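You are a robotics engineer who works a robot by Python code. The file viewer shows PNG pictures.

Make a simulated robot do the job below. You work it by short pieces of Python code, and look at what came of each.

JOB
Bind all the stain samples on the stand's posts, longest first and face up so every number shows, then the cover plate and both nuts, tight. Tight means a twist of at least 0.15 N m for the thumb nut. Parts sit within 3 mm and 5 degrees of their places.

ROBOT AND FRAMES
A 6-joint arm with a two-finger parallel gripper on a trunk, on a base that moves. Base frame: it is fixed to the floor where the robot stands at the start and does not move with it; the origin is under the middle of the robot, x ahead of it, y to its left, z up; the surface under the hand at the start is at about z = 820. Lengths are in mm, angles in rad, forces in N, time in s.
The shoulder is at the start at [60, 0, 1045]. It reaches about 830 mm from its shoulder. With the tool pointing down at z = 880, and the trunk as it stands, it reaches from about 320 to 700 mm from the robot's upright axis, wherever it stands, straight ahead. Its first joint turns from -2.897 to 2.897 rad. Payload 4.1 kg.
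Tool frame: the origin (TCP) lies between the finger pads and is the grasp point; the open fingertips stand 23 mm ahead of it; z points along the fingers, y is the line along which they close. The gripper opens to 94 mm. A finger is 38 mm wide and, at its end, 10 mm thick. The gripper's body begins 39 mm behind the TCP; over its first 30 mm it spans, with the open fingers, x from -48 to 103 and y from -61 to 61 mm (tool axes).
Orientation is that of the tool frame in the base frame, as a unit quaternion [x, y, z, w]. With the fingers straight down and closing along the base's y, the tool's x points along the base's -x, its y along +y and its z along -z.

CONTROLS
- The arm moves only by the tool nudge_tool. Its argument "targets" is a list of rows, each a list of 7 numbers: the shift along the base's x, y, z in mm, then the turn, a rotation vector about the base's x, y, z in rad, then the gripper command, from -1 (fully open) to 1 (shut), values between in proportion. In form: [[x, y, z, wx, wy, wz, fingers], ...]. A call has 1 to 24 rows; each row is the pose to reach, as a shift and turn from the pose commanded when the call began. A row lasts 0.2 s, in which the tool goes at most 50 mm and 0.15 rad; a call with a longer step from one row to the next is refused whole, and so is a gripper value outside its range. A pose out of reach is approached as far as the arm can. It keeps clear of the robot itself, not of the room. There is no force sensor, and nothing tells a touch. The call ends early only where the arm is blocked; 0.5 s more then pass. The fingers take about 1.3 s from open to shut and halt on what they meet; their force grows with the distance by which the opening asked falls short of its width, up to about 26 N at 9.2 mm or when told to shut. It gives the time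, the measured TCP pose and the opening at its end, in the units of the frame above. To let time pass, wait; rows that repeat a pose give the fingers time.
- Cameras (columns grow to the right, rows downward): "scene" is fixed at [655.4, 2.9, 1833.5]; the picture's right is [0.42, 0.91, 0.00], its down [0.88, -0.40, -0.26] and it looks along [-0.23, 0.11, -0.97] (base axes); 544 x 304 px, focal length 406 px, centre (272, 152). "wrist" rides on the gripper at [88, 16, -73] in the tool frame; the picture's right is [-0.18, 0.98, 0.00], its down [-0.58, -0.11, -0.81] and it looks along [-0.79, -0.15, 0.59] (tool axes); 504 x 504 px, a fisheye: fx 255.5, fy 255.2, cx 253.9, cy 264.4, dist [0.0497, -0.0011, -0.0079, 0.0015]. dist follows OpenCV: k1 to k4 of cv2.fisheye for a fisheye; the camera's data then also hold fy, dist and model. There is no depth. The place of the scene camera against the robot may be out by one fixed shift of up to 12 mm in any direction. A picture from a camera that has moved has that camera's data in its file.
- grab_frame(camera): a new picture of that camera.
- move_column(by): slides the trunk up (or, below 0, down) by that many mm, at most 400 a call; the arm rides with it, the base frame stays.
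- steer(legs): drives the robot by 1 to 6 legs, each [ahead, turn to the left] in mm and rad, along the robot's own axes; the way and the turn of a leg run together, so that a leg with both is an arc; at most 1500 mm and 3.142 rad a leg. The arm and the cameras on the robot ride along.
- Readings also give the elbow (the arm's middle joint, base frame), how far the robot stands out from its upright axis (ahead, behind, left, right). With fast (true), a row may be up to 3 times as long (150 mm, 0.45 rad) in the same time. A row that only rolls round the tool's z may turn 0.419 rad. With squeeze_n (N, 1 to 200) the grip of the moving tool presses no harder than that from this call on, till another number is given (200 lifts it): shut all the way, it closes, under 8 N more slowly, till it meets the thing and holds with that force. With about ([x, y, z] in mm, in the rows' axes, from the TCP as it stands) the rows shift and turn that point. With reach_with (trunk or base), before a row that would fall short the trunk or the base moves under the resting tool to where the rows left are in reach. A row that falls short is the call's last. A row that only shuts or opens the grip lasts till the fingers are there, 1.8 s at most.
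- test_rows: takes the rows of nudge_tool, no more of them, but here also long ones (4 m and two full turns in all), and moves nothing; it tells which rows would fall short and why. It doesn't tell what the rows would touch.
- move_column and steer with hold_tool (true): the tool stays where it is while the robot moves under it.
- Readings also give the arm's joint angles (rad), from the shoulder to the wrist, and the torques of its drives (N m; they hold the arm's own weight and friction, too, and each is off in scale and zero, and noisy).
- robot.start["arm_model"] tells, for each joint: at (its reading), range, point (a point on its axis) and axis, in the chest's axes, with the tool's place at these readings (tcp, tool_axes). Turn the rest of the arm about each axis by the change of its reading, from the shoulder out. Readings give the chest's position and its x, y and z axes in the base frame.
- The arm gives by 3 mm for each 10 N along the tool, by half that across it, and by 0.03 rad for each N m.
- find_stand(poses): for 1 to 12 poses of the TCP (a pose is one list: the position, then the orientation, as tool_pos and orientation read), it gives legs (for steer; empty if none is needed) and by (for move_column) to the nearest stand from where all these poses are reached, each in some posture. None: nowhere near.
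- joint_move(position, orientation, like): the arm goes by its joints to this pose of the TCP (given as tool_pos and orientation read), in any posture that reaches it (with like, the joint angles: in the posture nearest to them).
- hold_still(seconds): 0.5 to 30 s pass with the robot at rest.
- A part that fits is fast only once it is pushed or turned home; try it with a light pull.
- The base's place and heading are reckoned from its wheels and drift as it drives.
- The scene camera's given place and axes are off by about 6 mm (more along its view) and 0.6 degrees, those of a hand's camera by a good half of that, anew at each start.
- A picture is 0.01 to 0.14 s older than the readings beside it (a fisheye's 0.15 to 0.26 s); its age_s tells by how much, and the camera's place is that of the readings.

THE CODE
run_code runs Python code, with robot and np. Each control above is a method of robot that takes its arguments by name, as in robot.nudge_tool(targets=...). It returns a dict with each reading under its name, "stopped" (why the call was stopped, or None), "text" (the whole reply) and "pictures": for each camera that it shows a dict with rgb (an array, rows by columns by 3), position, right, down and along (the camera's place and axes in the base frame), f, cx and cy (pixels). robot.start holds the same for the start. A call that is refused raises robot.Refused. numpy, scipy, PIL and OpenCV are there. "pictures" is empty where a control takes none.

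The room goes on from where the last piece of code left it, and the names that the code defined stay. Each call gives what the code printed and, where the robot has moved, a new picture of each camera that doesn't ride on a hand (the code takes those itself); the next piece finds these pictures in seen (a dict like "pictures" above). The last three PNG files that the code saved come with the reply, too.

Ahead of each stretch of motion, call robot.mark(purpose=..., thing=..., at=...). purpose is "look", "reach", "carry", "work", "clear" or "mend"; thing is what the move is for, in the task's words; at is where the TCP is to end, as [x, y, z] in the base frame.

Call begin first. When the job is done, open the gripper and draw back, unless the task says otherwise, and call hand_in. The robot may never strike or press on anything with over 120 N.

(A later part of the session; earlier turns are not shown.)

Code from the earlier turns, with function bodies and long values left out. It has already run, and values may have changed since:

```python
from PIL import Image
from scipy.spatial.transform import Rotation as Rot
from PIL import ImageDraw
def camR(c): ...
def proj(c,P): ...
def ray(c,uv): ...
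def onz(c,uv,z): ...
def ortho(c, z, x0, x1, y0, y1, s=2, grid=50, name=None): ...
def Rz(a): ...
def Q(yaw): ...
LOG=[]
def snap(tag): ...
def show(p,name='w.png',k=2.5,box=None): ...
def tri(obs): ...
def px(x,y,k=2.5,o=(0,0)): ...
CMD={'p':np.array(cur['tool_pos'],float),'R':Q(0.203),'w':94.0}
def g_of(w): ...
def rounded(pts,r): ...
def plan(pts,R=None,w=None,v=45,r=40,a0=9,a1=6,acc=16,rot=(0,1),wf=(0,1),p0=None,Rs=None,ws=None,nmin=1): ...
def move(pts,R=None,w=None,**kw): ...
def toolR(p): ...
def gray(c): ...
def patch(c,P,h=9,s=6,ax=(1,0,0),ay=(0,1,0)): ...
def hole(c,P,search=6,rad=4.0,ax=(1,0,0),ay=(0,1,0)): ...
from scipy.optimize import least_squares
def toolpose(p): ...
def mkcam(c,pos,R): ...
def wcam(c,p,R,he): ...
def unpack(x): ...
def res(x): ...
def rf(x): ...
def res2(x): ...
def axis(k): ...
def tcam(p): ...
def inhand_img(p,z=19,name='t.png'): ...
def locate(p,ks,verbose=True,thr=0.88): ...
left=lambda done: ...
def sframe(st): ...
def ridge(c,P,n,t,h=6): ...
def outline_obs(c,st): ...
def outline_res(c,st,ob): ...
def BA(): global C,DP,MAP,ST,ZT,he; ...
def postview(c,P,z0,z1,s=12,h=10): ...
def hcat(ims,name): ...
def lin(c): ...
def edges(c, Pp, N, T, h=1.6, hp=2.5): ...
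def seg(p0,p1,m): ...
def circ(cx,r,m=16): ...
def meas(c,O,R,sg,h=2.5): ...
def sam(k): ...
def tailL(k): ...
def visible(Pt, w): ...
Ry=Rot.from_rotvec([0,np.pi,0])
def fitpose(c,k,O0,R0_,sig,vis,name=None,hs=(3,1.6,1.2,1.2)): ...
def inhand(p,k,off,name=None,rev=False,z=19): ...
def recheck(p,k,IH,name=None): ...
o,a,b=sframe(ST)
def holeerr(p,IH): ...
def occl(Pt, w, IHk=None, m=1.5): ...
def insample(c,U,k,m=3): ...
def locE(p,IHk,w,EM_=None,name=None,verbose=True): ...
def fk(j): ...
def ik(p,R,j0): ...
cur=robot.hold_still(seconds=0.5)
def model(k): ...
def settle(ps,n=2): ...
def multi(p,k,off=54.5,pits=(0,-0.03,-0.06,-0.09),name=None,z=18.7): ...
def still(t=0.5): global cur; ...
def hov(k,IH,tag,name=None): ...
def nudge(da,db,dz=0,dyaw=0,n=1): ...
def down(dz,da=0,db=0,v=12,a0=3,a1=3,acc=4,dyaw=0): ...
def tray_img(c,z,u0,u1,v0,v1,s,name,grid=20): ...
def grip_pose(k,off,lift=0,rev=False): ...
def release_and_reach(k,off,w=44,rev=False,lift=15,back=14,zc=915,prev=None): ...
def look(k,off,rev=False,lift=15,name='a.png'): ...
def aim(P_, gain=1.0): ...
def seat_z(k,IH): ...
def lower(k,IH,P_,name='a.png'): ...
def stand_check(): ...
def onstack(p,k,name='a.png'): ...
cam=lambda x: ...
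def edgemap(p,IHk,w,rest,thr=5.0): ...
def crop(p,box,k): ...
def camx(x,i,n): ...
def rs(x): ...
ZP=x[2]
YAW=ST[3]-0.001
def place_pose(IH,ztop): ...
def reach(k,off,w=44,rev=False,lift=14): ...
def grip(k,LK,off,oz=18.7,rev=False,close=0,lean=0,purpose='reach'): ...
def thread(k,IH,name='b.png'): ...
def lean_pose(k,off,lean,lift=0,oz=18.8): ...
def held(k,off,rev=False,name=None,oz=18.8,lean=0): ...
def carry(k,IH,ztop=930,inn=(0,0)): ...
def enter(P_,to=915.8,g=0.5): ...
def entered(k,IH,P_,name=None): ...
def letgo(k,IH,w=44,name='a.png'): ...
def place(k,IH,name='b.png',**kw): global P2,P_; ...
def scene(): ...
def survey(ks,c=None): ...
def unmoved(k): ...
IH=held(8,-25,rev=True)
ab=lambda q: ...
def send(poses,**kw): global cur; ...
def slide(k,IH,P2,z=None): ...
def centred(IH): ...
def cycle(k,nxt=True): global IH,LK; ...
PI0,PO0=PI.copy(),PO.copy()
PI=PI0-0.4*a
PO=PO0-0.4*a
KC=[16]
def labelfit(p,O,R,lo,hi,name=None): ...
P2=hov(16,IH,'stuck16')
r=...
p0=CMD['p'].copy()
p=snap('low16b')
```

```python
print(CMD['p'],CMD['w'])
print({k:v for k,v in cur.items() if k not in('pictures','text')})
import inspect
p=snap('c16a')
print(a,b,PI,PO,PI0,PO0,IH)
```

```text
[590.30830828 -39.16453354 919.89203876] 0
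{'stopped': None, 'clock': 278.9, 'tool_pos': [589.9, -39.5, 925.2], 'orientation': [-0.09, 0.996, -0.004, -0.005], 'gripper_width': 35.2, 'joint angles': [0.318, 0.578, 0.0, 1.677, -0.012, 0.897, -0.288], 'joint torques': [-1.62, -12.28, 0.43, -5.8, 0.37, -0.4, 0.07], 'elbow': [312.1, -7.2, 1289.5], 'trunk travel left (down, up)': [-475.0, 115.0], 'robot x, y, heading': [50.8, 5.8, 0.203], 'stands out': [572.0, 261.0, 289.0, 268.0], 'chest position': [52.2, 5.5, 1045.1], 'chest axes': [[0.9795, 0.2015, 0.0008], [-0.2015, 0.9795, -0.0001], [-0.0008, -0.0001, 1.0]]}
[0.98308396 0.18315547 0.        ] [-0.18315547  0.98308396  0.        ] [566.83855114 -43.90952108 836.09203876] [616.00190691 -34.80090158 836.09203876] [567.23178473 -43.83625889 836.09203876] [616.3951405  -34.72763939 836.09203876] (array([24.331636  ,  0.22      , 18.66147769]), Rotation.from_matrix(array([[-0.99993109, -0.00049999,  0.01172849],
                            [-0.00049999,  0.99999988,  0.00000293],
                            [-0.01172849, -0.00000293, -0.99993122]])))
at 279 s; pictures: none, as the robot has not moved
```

```python
show(p,'a.png',2.2); show(p,'b.png',6,(170,110,340,300))
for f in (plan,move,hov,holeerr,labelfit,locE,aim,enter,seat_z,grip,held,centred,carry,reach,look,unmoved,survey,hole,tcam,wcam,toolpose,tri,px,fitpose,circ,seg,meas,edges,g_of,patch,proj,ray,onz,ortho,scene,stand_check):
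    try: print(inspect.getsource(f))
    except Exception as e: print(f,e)
```

```text
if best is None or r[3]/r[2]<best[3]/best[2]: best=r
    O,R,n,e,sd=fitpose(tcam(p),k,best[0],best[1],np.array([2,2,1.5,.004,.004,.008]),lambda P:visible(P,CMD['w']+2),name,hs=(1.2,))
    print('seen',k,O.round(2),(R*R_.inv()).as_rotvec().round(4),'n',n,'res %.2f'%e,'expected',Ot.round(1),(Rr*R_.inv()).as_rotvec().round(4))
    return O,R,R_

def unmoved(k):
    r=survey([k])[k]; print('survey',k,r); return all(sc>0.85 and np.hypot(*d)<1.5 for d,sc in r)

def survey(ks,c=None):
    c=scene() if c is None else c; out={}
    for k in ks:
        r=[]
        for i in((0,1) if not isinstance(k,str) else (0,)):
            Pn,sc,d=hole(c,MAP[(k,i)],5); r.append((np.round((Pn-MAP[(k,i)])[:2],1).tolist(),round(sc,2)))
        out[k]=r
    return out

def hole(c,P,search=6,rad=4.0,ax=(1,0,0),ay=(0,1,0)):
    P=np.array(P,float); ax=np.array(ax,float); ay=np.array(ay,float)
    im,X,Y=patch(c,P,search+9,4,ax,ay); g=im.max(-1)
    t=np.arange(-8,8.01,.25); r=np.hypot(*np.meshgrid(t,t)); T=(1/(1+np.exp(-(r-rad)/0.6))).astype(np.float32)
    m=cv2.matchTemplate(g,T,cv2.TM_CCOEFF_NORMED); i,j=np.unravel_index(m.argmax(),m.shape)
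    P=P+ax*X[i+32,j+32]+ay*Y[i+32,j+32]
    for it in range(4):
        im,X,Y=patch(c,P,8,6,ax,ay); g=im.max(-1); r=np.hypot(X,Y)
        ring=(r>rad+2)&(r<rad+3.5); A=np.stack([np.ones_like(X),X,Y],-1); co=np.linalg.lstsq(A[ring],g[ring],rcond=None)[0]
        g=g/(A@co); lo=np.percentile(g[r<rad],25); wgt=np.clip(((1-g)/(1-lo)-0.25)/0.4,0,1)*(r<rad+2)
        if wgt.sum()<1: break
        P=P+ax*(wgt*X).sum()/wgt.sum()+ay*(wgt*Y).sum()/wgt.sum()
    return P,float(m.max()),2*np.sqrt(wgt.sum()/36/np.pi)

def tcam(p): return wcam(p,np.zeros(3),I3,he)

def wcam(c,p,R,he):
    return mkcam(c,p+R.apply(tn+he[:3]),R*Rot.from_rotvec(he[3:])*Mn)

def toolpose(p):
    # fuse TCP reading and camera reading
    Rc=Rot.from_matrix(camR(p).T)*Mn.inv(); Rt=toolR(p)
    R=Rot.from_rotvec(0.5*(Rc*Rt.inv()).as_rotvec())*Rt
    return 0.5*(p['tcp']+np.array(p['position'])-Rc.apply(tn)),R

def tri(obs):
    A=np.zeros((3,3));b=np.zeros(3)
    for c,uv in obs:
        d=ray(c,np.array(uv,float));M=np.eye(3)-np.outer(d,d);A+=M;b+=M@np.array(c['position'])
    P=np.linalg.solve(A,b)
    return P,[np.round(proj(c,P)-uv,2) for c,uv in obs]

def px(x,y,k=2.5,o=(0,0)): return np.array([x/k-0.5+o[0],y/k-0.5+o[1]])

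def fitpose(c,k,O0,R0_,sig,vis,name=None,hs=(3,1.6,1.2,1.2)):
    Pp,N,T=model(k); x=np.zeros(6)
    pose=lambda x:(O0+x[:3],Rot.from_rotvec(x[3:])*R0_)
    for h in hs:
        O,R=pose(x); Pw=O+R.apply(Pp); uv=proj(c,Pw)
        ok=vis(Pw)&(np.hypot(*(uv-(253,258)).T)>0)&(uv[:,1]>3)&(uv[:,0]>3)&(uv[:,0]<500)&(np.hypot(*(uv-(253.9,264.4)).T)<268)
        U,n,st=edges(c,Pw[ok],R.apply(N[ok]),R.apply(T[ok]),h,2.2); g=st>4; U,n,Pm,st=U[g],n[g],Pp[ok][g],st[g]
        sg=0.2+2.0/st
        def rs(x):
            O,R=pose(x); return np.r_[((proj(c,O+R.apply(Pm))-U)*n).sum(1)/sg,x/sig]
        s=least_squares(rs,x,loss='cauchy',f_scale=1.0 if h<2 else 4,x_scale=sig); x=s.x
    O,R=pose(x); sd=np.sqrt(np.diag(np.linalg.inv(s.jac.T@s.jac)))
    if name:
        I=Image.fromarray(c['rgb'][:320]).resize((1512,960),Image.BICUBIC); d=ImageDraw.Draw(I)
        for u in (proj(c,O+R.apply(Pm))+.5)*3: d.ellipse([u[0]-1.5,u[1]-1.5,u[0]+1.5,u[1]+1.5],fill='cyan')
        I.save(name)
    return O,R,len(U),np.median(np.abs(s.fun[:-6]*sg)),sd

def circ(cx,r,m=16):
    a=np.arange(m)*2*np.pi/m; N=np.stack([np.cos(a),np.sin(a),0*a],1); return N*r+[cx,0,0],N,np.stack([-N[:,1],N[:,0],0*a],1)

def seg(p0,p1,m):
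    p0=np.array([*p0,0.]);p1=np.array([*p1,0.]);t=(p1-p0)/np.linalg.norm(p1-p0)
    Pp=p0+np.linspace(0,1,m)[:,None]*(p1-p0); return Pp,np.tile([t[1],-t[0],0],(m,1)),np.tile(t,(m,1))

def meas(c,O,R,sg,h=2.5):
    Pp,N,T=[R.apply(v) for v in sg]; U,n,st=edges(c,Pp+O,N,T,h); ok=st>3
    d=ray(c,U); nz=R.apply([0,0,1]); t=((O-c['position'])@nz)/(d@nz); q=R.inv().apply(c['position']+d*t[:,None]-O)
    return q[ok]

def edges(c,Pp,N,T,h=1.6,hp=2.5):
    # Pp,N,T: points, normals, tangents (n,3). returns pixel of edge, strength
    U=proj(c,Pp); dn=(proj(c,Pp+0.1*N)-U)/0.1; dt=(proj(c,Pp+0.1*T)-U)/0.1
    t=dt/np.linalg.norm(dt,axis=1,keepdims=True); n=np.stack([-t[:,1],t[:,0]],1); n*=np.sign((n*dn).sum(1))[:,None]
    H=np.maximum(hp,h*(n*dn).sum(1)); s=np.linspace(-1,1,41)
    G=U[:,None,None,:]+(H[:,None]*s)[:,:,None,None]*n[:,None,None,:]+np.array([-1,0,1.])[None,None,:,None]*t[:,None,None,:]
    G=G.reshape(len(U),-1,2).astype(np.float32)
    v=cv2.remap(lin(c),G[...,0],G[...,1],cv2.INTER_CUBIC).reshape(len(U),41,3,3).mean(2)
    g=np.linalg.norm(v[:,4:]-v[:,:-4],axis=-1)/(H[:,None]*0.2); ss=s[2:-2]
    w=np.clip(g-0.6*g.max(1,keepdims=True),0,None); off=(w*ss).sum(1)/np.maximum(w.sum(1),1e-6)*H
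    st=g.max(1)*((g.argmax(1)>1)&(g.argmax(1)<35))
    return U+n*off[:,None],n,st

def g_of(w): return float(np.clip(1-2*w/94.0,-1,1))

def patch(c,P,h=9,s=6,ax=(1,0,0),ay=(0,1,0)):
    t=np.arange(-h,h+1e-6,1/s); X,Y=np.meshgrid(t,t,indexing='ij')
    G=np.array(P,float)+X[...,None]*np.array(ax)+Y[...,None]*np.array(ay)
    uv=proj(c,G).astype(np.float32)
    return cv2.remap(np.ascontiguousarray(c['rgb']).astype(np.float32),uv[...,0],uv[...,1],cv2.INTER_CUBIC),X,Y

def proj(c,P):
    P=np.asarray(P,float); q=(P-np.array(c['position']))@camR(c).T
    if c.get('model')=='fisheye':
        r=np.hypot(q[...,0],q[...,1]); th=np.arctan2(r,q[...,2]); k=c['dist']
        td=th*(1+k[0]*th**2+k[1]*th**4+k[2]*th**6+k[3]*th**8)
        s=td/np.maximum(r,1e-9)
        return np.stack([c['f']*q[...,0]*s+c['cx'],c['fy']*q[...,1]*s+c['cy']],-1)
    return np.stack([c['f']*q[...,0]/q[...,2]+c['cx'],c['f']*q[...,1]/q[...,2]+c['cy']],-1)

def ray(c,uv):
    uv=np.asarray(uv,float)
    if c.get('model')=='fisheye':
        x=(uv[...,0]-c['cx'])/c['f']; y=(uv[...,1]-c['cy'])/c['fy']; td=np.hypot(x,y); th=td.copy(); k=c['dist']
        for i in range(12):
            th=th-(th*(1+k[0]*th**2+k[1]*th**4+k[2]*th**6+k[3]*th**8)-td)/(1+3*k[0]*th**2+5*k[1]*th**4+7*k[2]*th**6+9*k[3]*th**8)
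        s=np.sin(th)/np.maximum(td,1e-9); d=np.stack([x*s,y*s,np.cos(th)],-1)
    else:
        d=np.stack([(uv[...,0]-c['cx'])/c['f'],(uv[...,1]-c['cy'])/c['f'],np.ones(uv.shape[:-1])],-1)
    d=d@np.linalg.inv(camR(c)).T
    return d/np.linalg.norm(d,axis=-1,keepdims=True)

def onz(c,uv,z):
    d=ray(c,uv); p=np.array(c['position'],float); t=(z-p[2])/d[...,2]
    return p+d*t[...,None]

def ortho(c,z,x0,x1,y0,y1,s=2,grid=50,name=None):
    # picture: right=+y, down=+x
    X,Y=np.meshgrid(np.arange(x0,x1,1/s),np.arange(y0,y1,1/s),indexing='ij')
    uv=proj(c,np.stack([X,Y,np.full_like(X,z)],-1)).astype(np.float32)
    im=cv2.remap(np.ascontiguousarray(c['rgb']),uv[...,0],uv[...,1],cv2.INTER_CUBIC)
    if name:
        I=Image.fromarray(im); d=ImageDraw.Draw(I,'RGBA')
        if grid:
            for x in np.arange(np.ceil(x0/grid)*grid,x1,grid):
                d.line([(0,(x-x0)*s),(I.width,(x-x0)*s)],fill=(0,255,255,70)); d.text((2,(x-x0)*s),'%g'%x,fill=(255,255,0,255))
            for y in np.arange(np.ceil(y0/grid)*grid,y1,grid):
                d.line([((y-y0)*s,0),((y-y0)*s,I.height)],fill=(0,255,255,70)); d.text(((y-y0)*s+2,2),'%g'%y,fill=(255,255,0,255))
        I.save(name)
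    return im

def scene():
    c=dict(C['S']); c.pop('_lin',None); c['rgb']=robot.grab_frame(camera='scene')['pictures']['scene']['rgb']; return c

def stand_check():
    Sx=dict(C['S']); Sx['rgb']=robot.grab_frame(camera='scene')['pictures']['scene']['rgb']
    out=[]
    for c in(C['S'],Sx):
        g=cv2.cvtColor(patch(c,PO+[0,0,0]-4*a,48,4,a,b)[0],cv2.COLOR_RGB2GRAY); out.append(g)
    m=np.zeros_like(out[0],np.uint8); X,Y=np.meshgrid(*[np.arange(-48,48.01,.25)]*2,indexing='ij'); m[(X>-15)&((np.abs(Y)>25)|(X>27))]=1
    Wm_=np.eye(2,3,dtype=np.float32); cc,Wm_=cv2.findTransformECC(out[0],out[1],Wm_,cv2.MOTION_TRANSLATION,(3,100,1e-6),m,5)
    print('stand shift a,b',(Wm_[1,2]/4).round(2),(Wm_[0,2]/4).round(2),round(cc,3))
at 279 s; pictures: a.png, b.png
```

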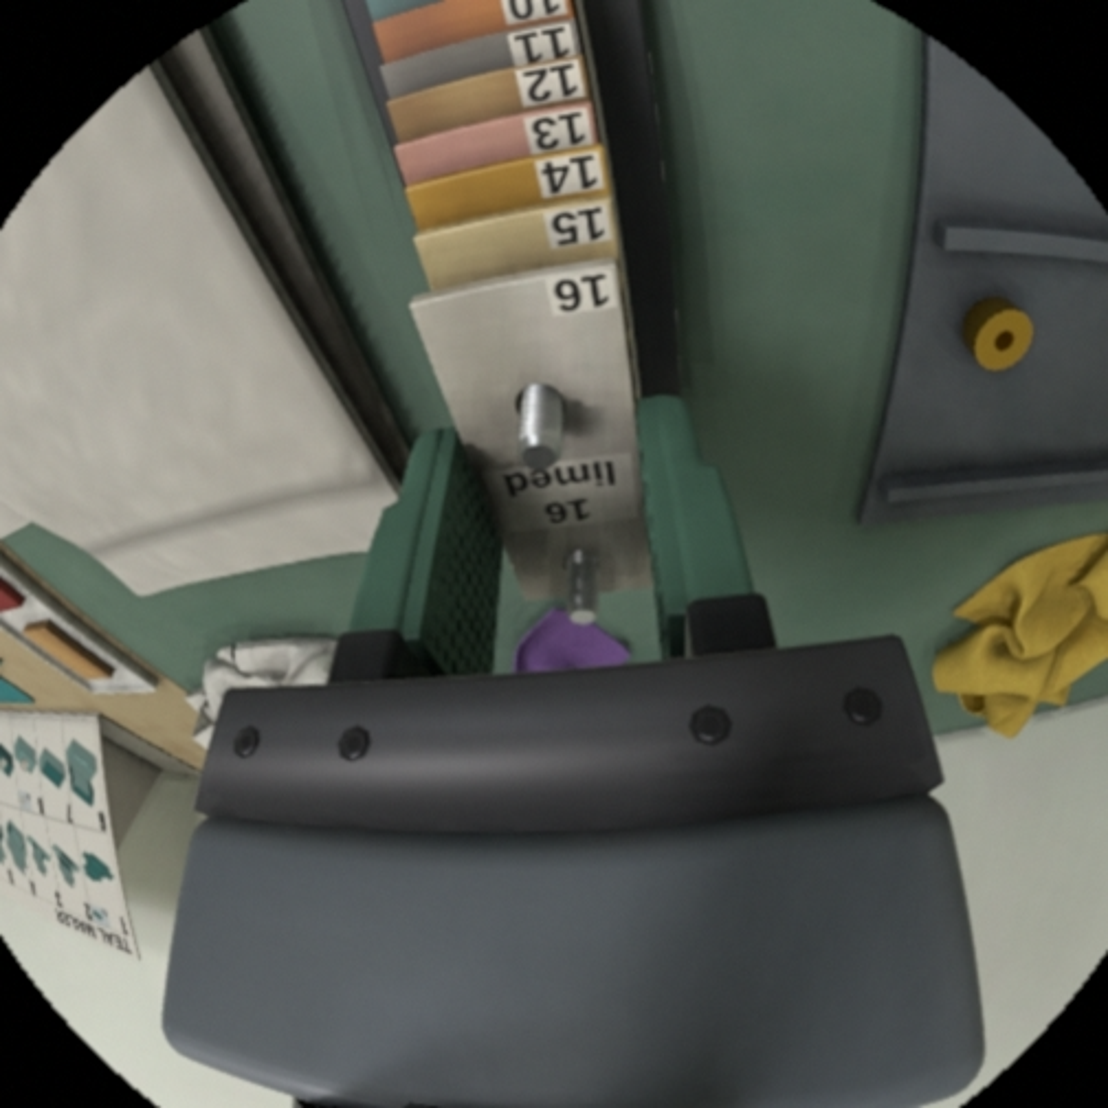

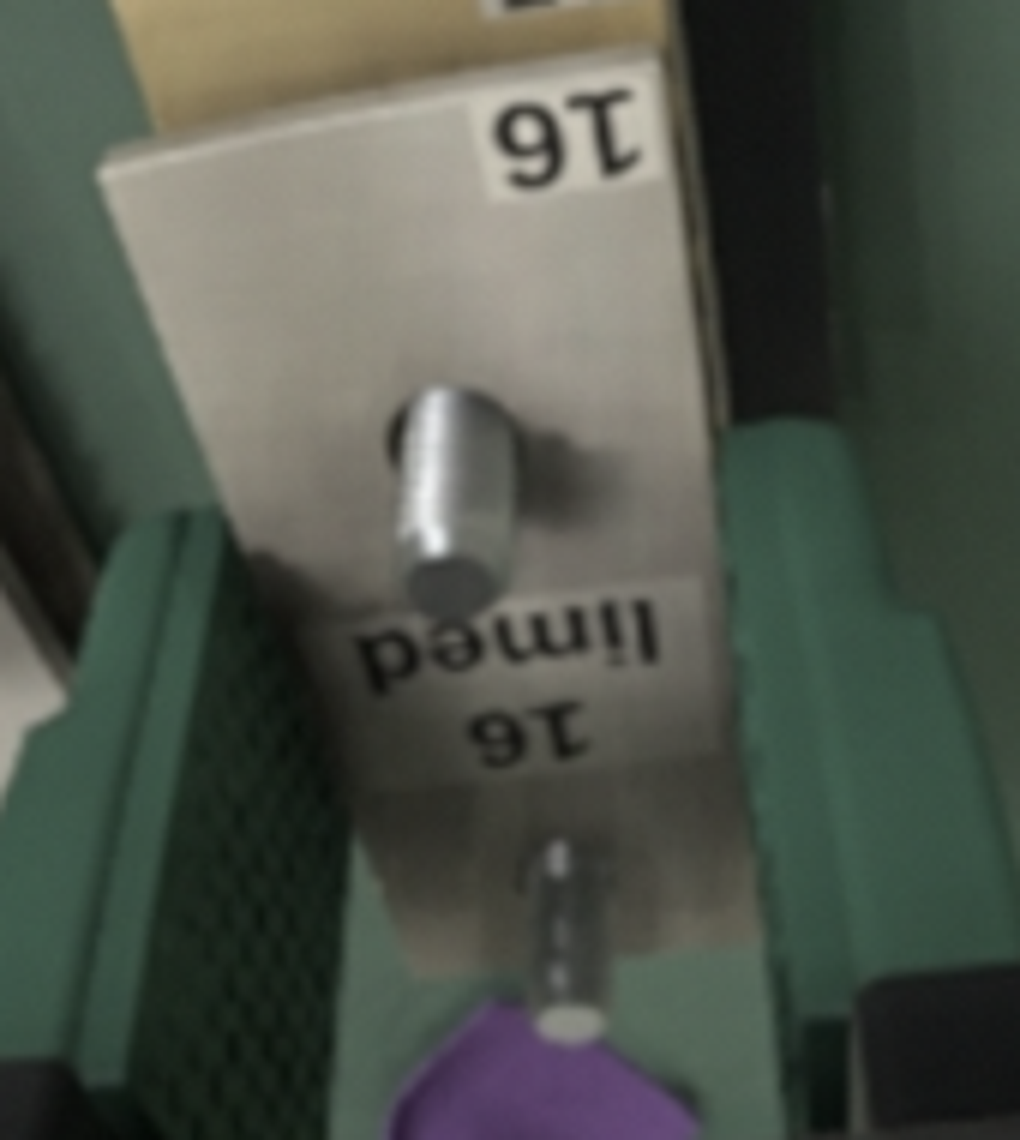

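```python
robot.mark(purpose='mend',thing='stain sample 16',at=(CMD['p']-0.8*a+[0,0,7.5]).tolist())
p0=CMD['p'].copy()
send([(p0+[0,0,3.5],CMD['R'],0),(p0-0.5*a+[0,0,6.5],CMD['R'],0),(p0-0.8*a+[0,0,7.5],CMD['R'],0)])
still(); p=snap('c16b'); print(cur['joint torques'],cur['tool_pos'],cur['orientation'])
show(p,'b.png',8,(205,150,300,300))
print(labelfit(p,IH[0],IH[1],-10,4))
O,R,n,e,sd=fitpose(tcam(p),16,IH[0]+[0,0,-2.5],IH[1],np.array([2,.3,1.5,.01,.03,.002]),lambda P:visible(P,36),'a.png',hs=(2,1.2,1.2)); print(O,(R*Ry.inv()).as_rotvec(),n,e,sd)
```

```text
t 279.7 rows 3 cmd [589.5 -39.3 927.4] err [-0.6 -2.4  0.3] [-0.004  0.001 -0.   ] w 35.2 stopped None
[-0.08, -15.95, 0.48, -7.14, -0.08, 0.06, 0.06] [588.7, -41.7, 927.7] [-0.091, 0.996, -0.002, -0.007]
-3.0
[22.94344479  0.21628433 19.4381808 ] [ 0.03883108 -0.0614803  -0.0075036 ] 69 0.6372822096639986 [0.15594842 0.05318245 0.25423273 0.01205219 0.00359589 0.00230048]
at 280 s; pictures: scene, b.png, a.png
```

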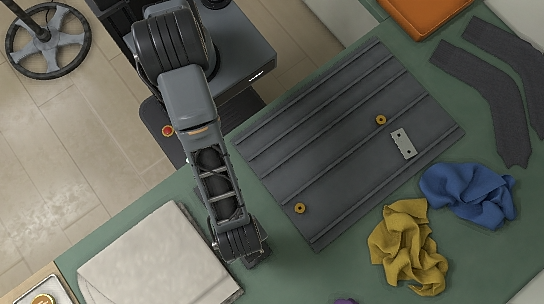

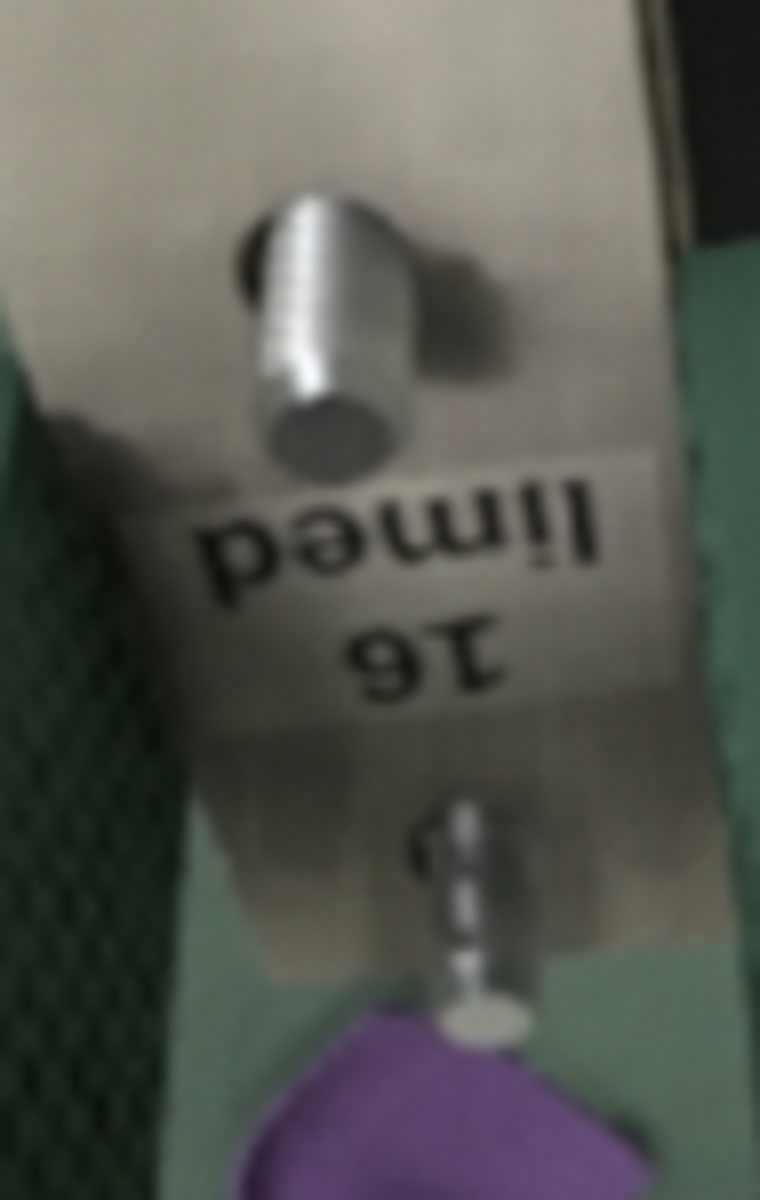

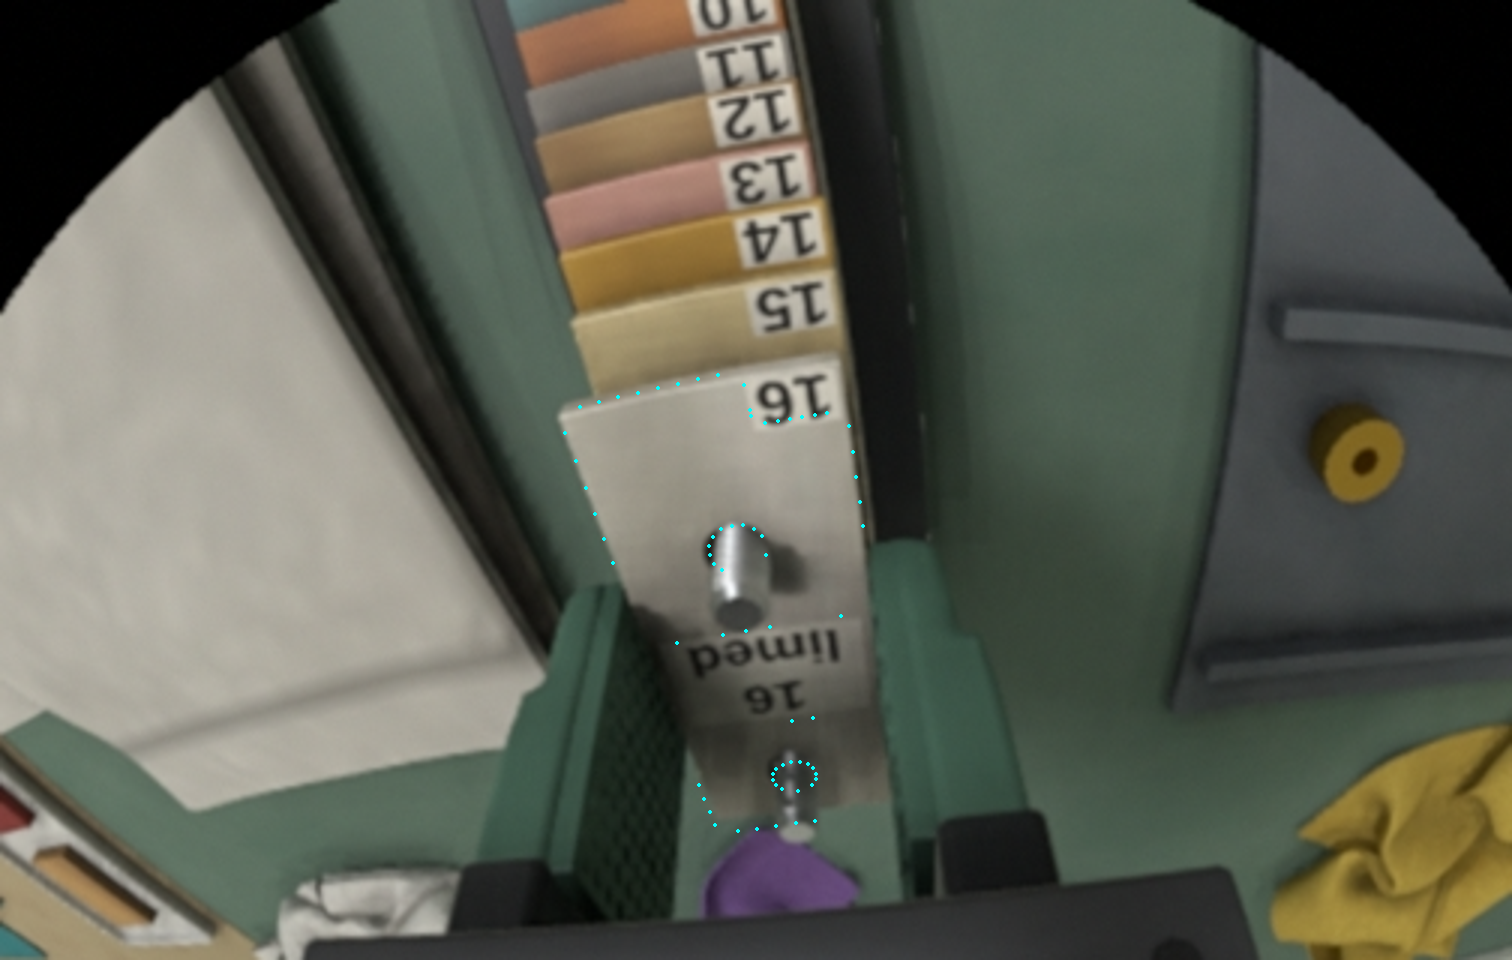

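```python
res=[]
for dz in (-5,-4,-3,-2,-1,0):
  for pt in (-0.08,-0.04,0,0.04,0.08):
    Rr=Rot.from_rotvec([0,pt,0])*Ry
    O0=np.array([0,0.22,IH[0][2]+dz])+Rot.from_rotvec([0,pt,0]).apply([IH[0][0],0,0])
    r=fitpose(tcam(p),16,O0,Rr,np.array([1,.3,1.5,.004,.03,.002]),lambda P:visible(P,36),None,hs=(1.5,1.2,1.2))
    res.append((r[3]/r[2],dz,pt,r))
res.sort(key=lambda x:x[0])
for s,dz,pt,r in res[:6]: print(dz,pt,r[0].round(2),(r[1]*Ry.inv()).as_rotvec().round(4),r[2],round(r[3],2))
r=res[0][3]; IH2=(r[0],r[1])
fitpose(tcam(p),16,r[0],r[1],np.array([1,.3,1.5,.004,.03,.002]),lambda P:visible(P,36),'a.png',hs=(1.2,))
```

```text
-1 0.04 [23.01  0.2  19.88] [ 0.0387 -0.0239 -0.0065] 79 0.33
0 0.08 [23.03  0.11 20.64] [0.0606 0.02   0.0029] 62 0.27
-1 0 [23.03  0.19 19.86] [ 0.0371 -0.0234 -0.0053] 82 0.39
-3 0 [22.92  0.07 19.27] [ 0.0017 -0.0148  0.0028] 66 0.32
-2 0.04 [22.97  0.17 19.63] [ 0.0196 -0.0197 -0.0042] 74 0.36
-3 0.04 [22.92  0.11 19.69] [ 0.0248 -0.0203  0.0003] 70 0.37
at 280 s; pictures: a.png
```

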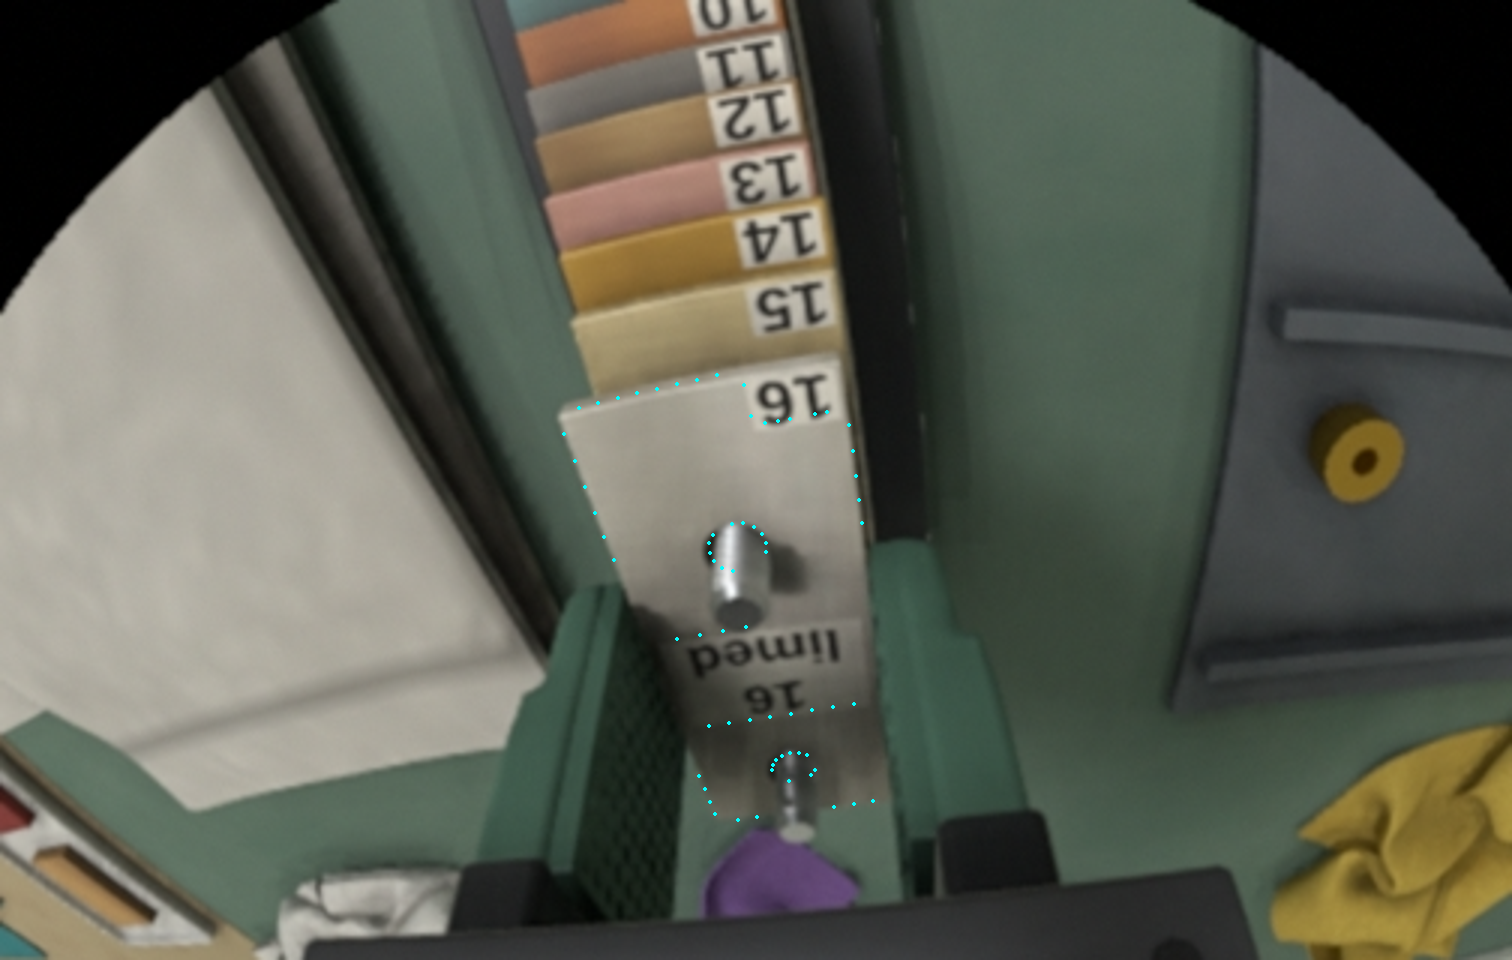

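```python
for q in LOG[-9:]: print(q['tag'],q['tcp'],q['q'])
pg=[q for q in LOG if q['tag']=='grip16'][-1]
ims=[q for q in LOG[-9:] if q['tag'] in('grip16','h16','h16b','in16','low16','c16a','c16b')]
W_=Image.new('RGB',(400*len(ims[-5:]),760))
for i,q in enumerate(ims[-5:]):
    W_.paste(Image.fromarray(q['rgb']).crop((195,105,295,295)).resize((400,760),Image.BICUBIC),(400*i,0))
    ImageDraw.Draw(W_).text((400*i+4,4),q['tag'],fill='red')
W_.save('a.png')
c=tcam(p)
for nm,uv in(('tipI',px(330,438,8,(205,150))),('tipO',px(486,1020,8,(205,150)))):
    print(nm,onz(c,uv,6.0).round(2))
locE(p,(IH,16),36)
for P0 in(PI0,PO0): print(p['Ra'].inv().apply(np.r_[P0[:2],ZP]-p['pa']).round(2))
print(p['pa'])
```

```text
pre16 [306.2 442.2 871. ] [-0.107  0.994 -0.002  0.002]
grip16 [304.8 441.9 859.7] [-0.108  0.994  0.     0.002]
h16 [590.2 -39.5 949.4] [-0.091  0.996 -0.003 -0.006]
in16 [589.7 -38.5 940.4] [-0.091  0.996 -0.003 -0.006]
low16 [589.8 -39.1 925.2] [-0.091  0.996 -0.004 -0.005]
stuck16 [589.8 -39.1 925.2] [-0.091  0.996 -0.004 -0.005]
low16b [589.9 -39.5 925.2] [-0.09   0.996 -0.004 -0.005]
c16a [589.9 -39.5 925.2] [-0.09   0.996 -0.004 -0.005]
c16b [588.7 -41.7 927.7] [-0.091  0.996 -0.002 -0.007]
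tipI [22.09  0.53  6.  ]
tipO [-30.24   0.47   6.  ]
locE 3025 med 0.39 px d [ 1.1835  0.0951 -1.4914 -0.0035  0.0047  0.0007] act-cmd [ 1.08 -1.18 -1.26] [-0.0055  0.0074 -0.    ]
[23.5   0.98  4.91]
[-26.49   1.01   3.95]
[590.60411559 -40.49473623 926.13592301]
at 280 s; pictures: a.png
```

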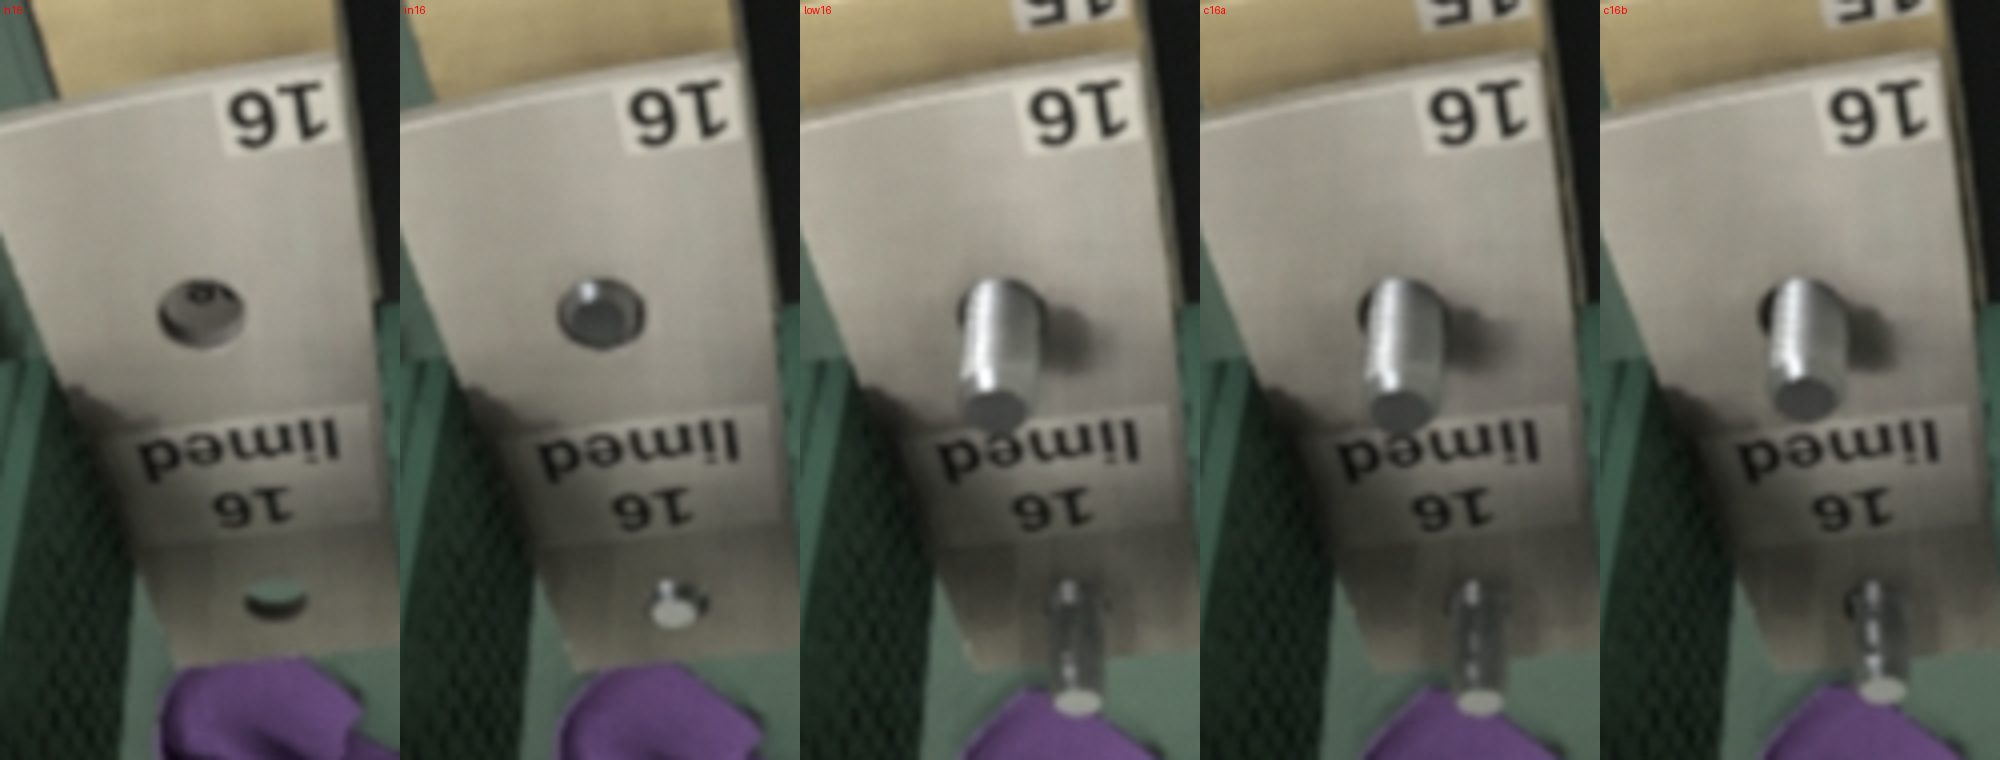

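```python
rel={q['tag']:q for q in LOG if q['tag'].startswith('rel')}
print([(t,q['tcp'].tolist()) for t,q in rel.items()])
ks=[t for t in('rel11','rel12','rel13','rel14','rel15') if t in rel]
W_=Image.new('RGB',(400*len(ks),880))
for i,t in enumerate(ks):
    W_.paste(Image.fromarray(rel[t]['rgb']).crop((195,80,295,300)).resize((400,880),Image.BICUBIC),(400*i,0))
    ImageDraw.Draw(W_).text((400*i+4,4),t,fill='red')
W_.save('a.png')
show(rel['rel15'],'b.png',3,(0,0,504,340))
```

```text
[('rel2', [591.8, -38.4, 886.0]), ('rel3', [591.9, -39.2, 886.7]), ('rel4', [593.0, -38.5, 886.6]), ('rel5', [584.6, -40.8, 893.2]), ('rel6', [591.4, -40.1, 886.9]), ('rel7', [590.3, -39.9, 887.1]), ('rel8', [592.6, -38.5, 890.1]), ('rel9', [592.7, -39.1, 891.0]), ('rel10', [588.4, -38.8, 896.0]), ('rel11', [591.6, -38.6, 902.2]), ('rel12', [591.2, -39.5, 903.4]), ('rel13', [590.0, -39.8, 908.6]), ('rel14', [590.6, -38.3, 911.1]), ('rel15', [590.9, -37.5, 916.2])]
at 280 s; pictures: a.png, b.png
```

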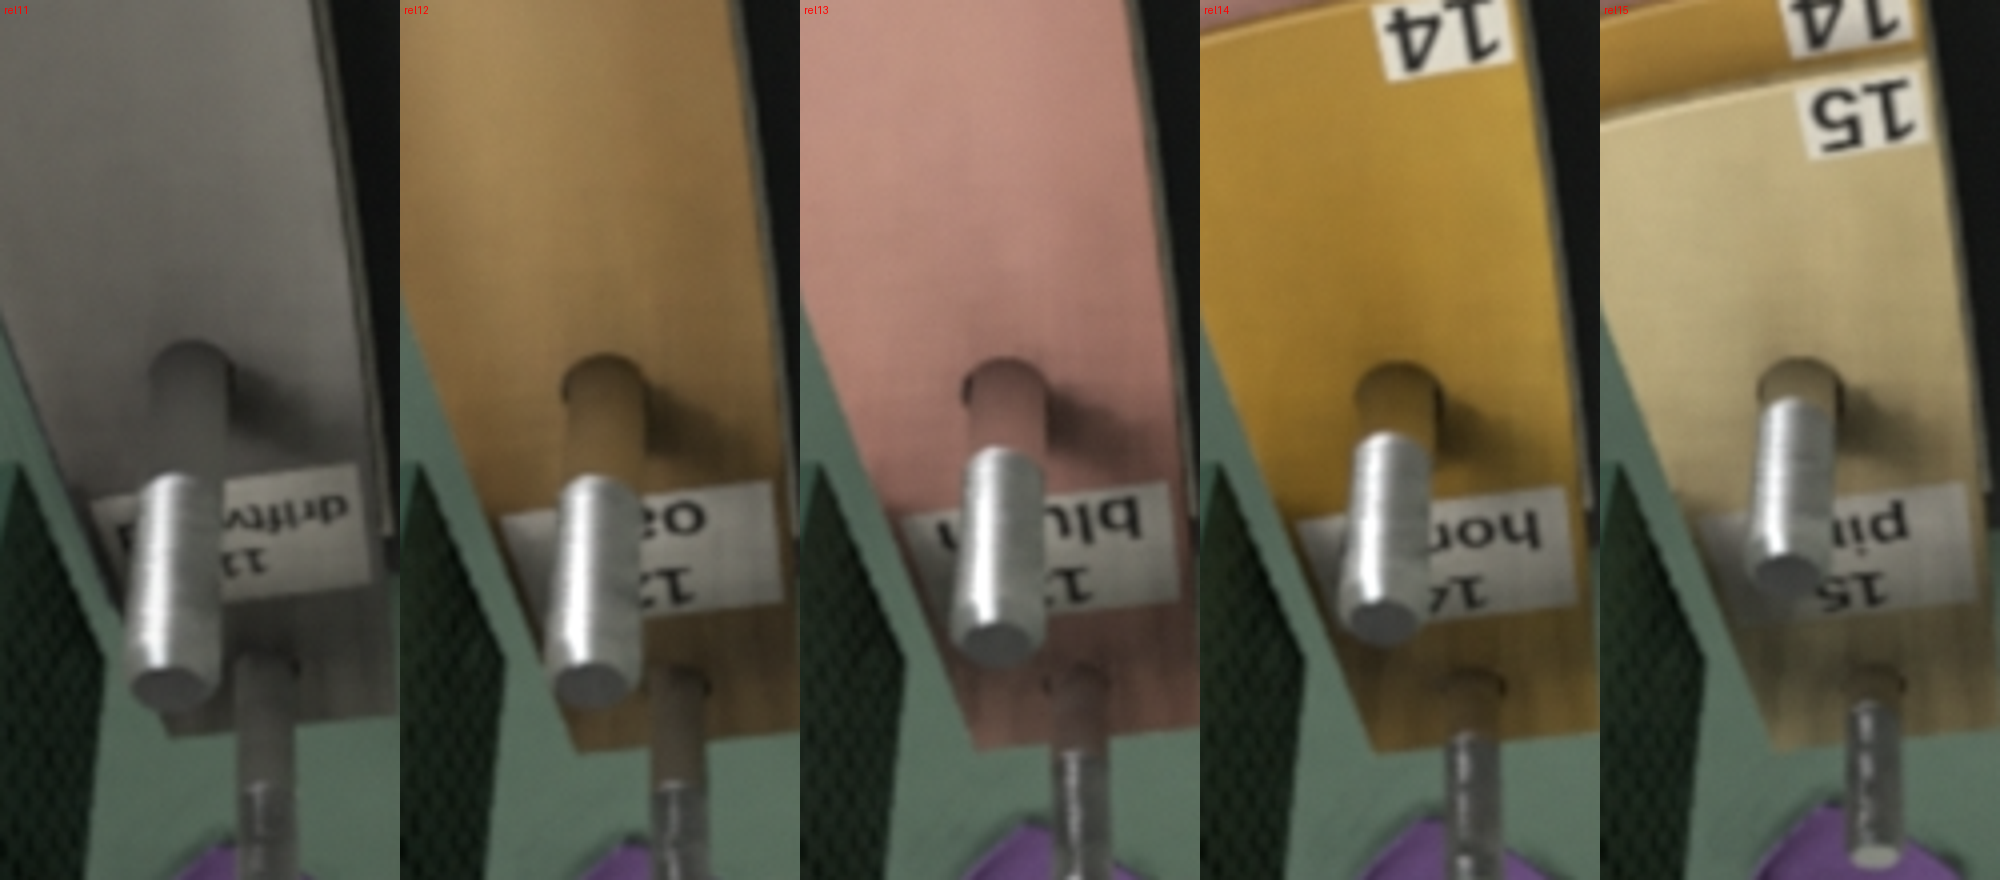

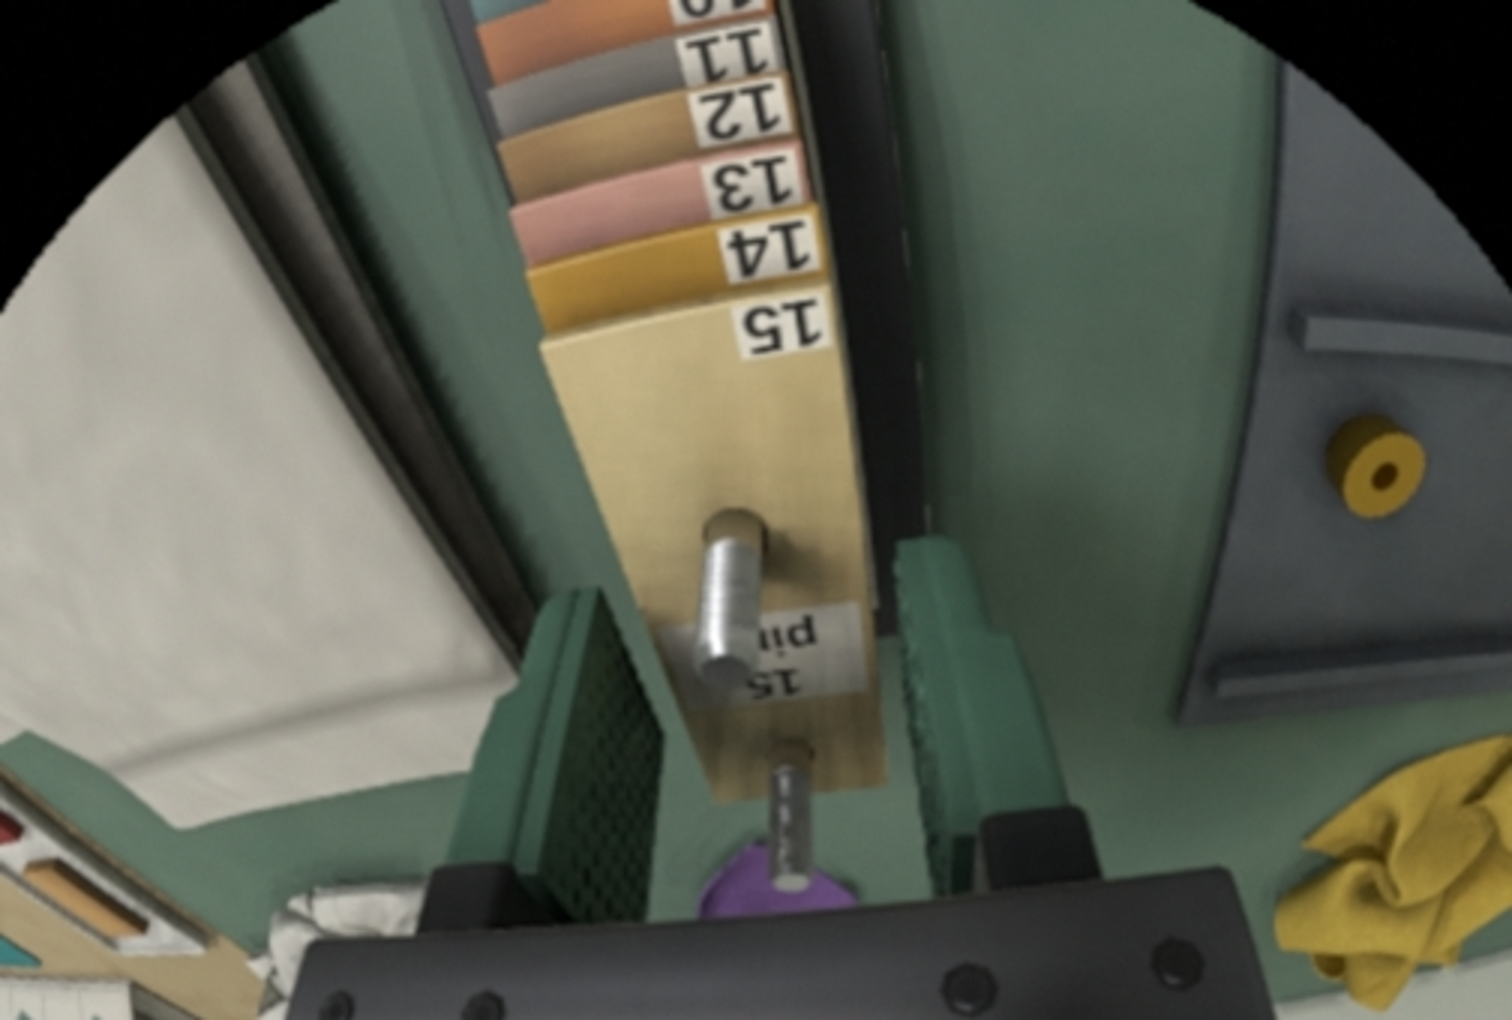

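```python
def tipfit(p,name=None,r=2.9,guess=None):
    c=tcam(p); pa,Ra=(p['pa'],p['Ra']) if 'pa' in p else toolpose(p)
    T0=Ra.inv().apply(np.r_[PI0[:2],ZP]-pa) if guess is None else guess; Rr=Ra.inv()*Rz(YAW)
    S_=[circ(0,r,24),circ(50,r,24)]; Pp,N,T=[np.concatenate(v) for v in zip(*S_)]; x=np.zeros(5)
    sig=np.array([3,3,3,.01,.3])
    pose=lambda x,Pm,Nm:T0+x[:3]+(Rot.from_rotvec([0,0,x[3]])*Rr).apply(Pm+x[4]*Nm)
    for hp in(3,2.2,1.8,1.6,1.6):
        U,n,st=edges(c,pose(x,Pp,N),Rr.apply(N),Rr.apply(T),0,hp); g=st>4; sg=(0.2+2/np.maximum(st,1))[g]
        s=least_squares(lambda x:np.r_[((proj(c,pose(x,Pp[g],N[g]))-U[g])*n[g]).sum(1)/sg,x/sig],x,loss='cauchy',f_scale=1,x_scale=sig); x=s.x
    tips=pose(x,np.array([[0,0,0],[50,0,0.]]),np.zeros((2,3)))
    if name:
        I=Image.fromarray(p['rgb']).crop((215,160,295,300)).resize((640,1120),Image.BICUBIC); d=ImageDraw.Draw(I)
        for u in (proj(c,pose(x,Pp,N))+.5-(215,160))*8: d.ellipse([u[0]-1.5,u[1]-1.5,u[0]+1.5,u[1]+1.5],fill='cyan')
        I.save(name)
    return tips,Rr.apply([0,0,-1]),x,g.sum()
for t in('in16','low16','c16a','c16b'):
    q=[q for q in LOG if q['tag']==t][-1]
    if 'pa' not in q: locE(q,(IH,16),36,verbose=False)
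    tips,dn,x,n=tipfit(q,{'c16b':'a.png','c16a':'b.png'}.get(t))
    hb=np.array([IH[0]+IH[1].apply([u,0,-2]) for u in(0,50)])
    at=tips+dn*((hb[:,2]-tips[:,2])/dn[2])[:,None]
    print(t,'tips',tips.round(2).tolist(),x.round(3),n,'hole-post (a,b)',((hb-at)[:,:2]*[-1,1]).round(2).tolist(),'locE',holeerr(q,IH).tolist(),q['pa'].round(1))
```

```text
in16 tips [[22.12, -0.44, 18.35], [-27.87, -0.24, 17.53]] [-1.301 -0.522  0.745 -0.002  0.223] 44 hole-post (a,b) [[-2.22, 0.65], [-2.22, 0.42]] locE [[-0.52, 0.14, 920.63], [-0.53, 0.03, 920.4]] [590.6 -39.6 938.9]
low16 tips [[23.16, 0.01, 2.67], [-26.83, 0.18, 1.75]] [-0.711 -0.243 -0.233 -0.002  0.034] 46 hole-post (a,b) [[-1.48, 0.1], [-1.48, -0.1]] locE [[-0.35, -0.13, 905.93], [-0.35, -0.21, 905.59]] [590.8 -39.7 924.1]
c16a tips [[23.34, 0.55, 2.42], [-26.66, 0.54, 1.55]] [-0.563 -0.113 -0.335  0.001 -0.026] 46 hole-post (a,b) [[-1.29, -0.47], [-1.29, -0.49]] locE [[-0.31, -0.57, 905.79], [-0.31, -0.66, 905.5]] [590.9 -40.1 924. ]
c16b tips [[22.95, 0.83, 4.61], [-27.04, 0.89, 3.65]] [-0.546 -0.158 -0.296 -0.001  0.048] 48 hole-post (a,b) [[-1.66, -0.69], [-1.66, -0.78]] locE [[-0.7, -0.83, 907.94], [-0.7, -0.89, 907.57]] [590.6 -40.5 926.1]
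at 280 s; pictures: b.png, a.png
```

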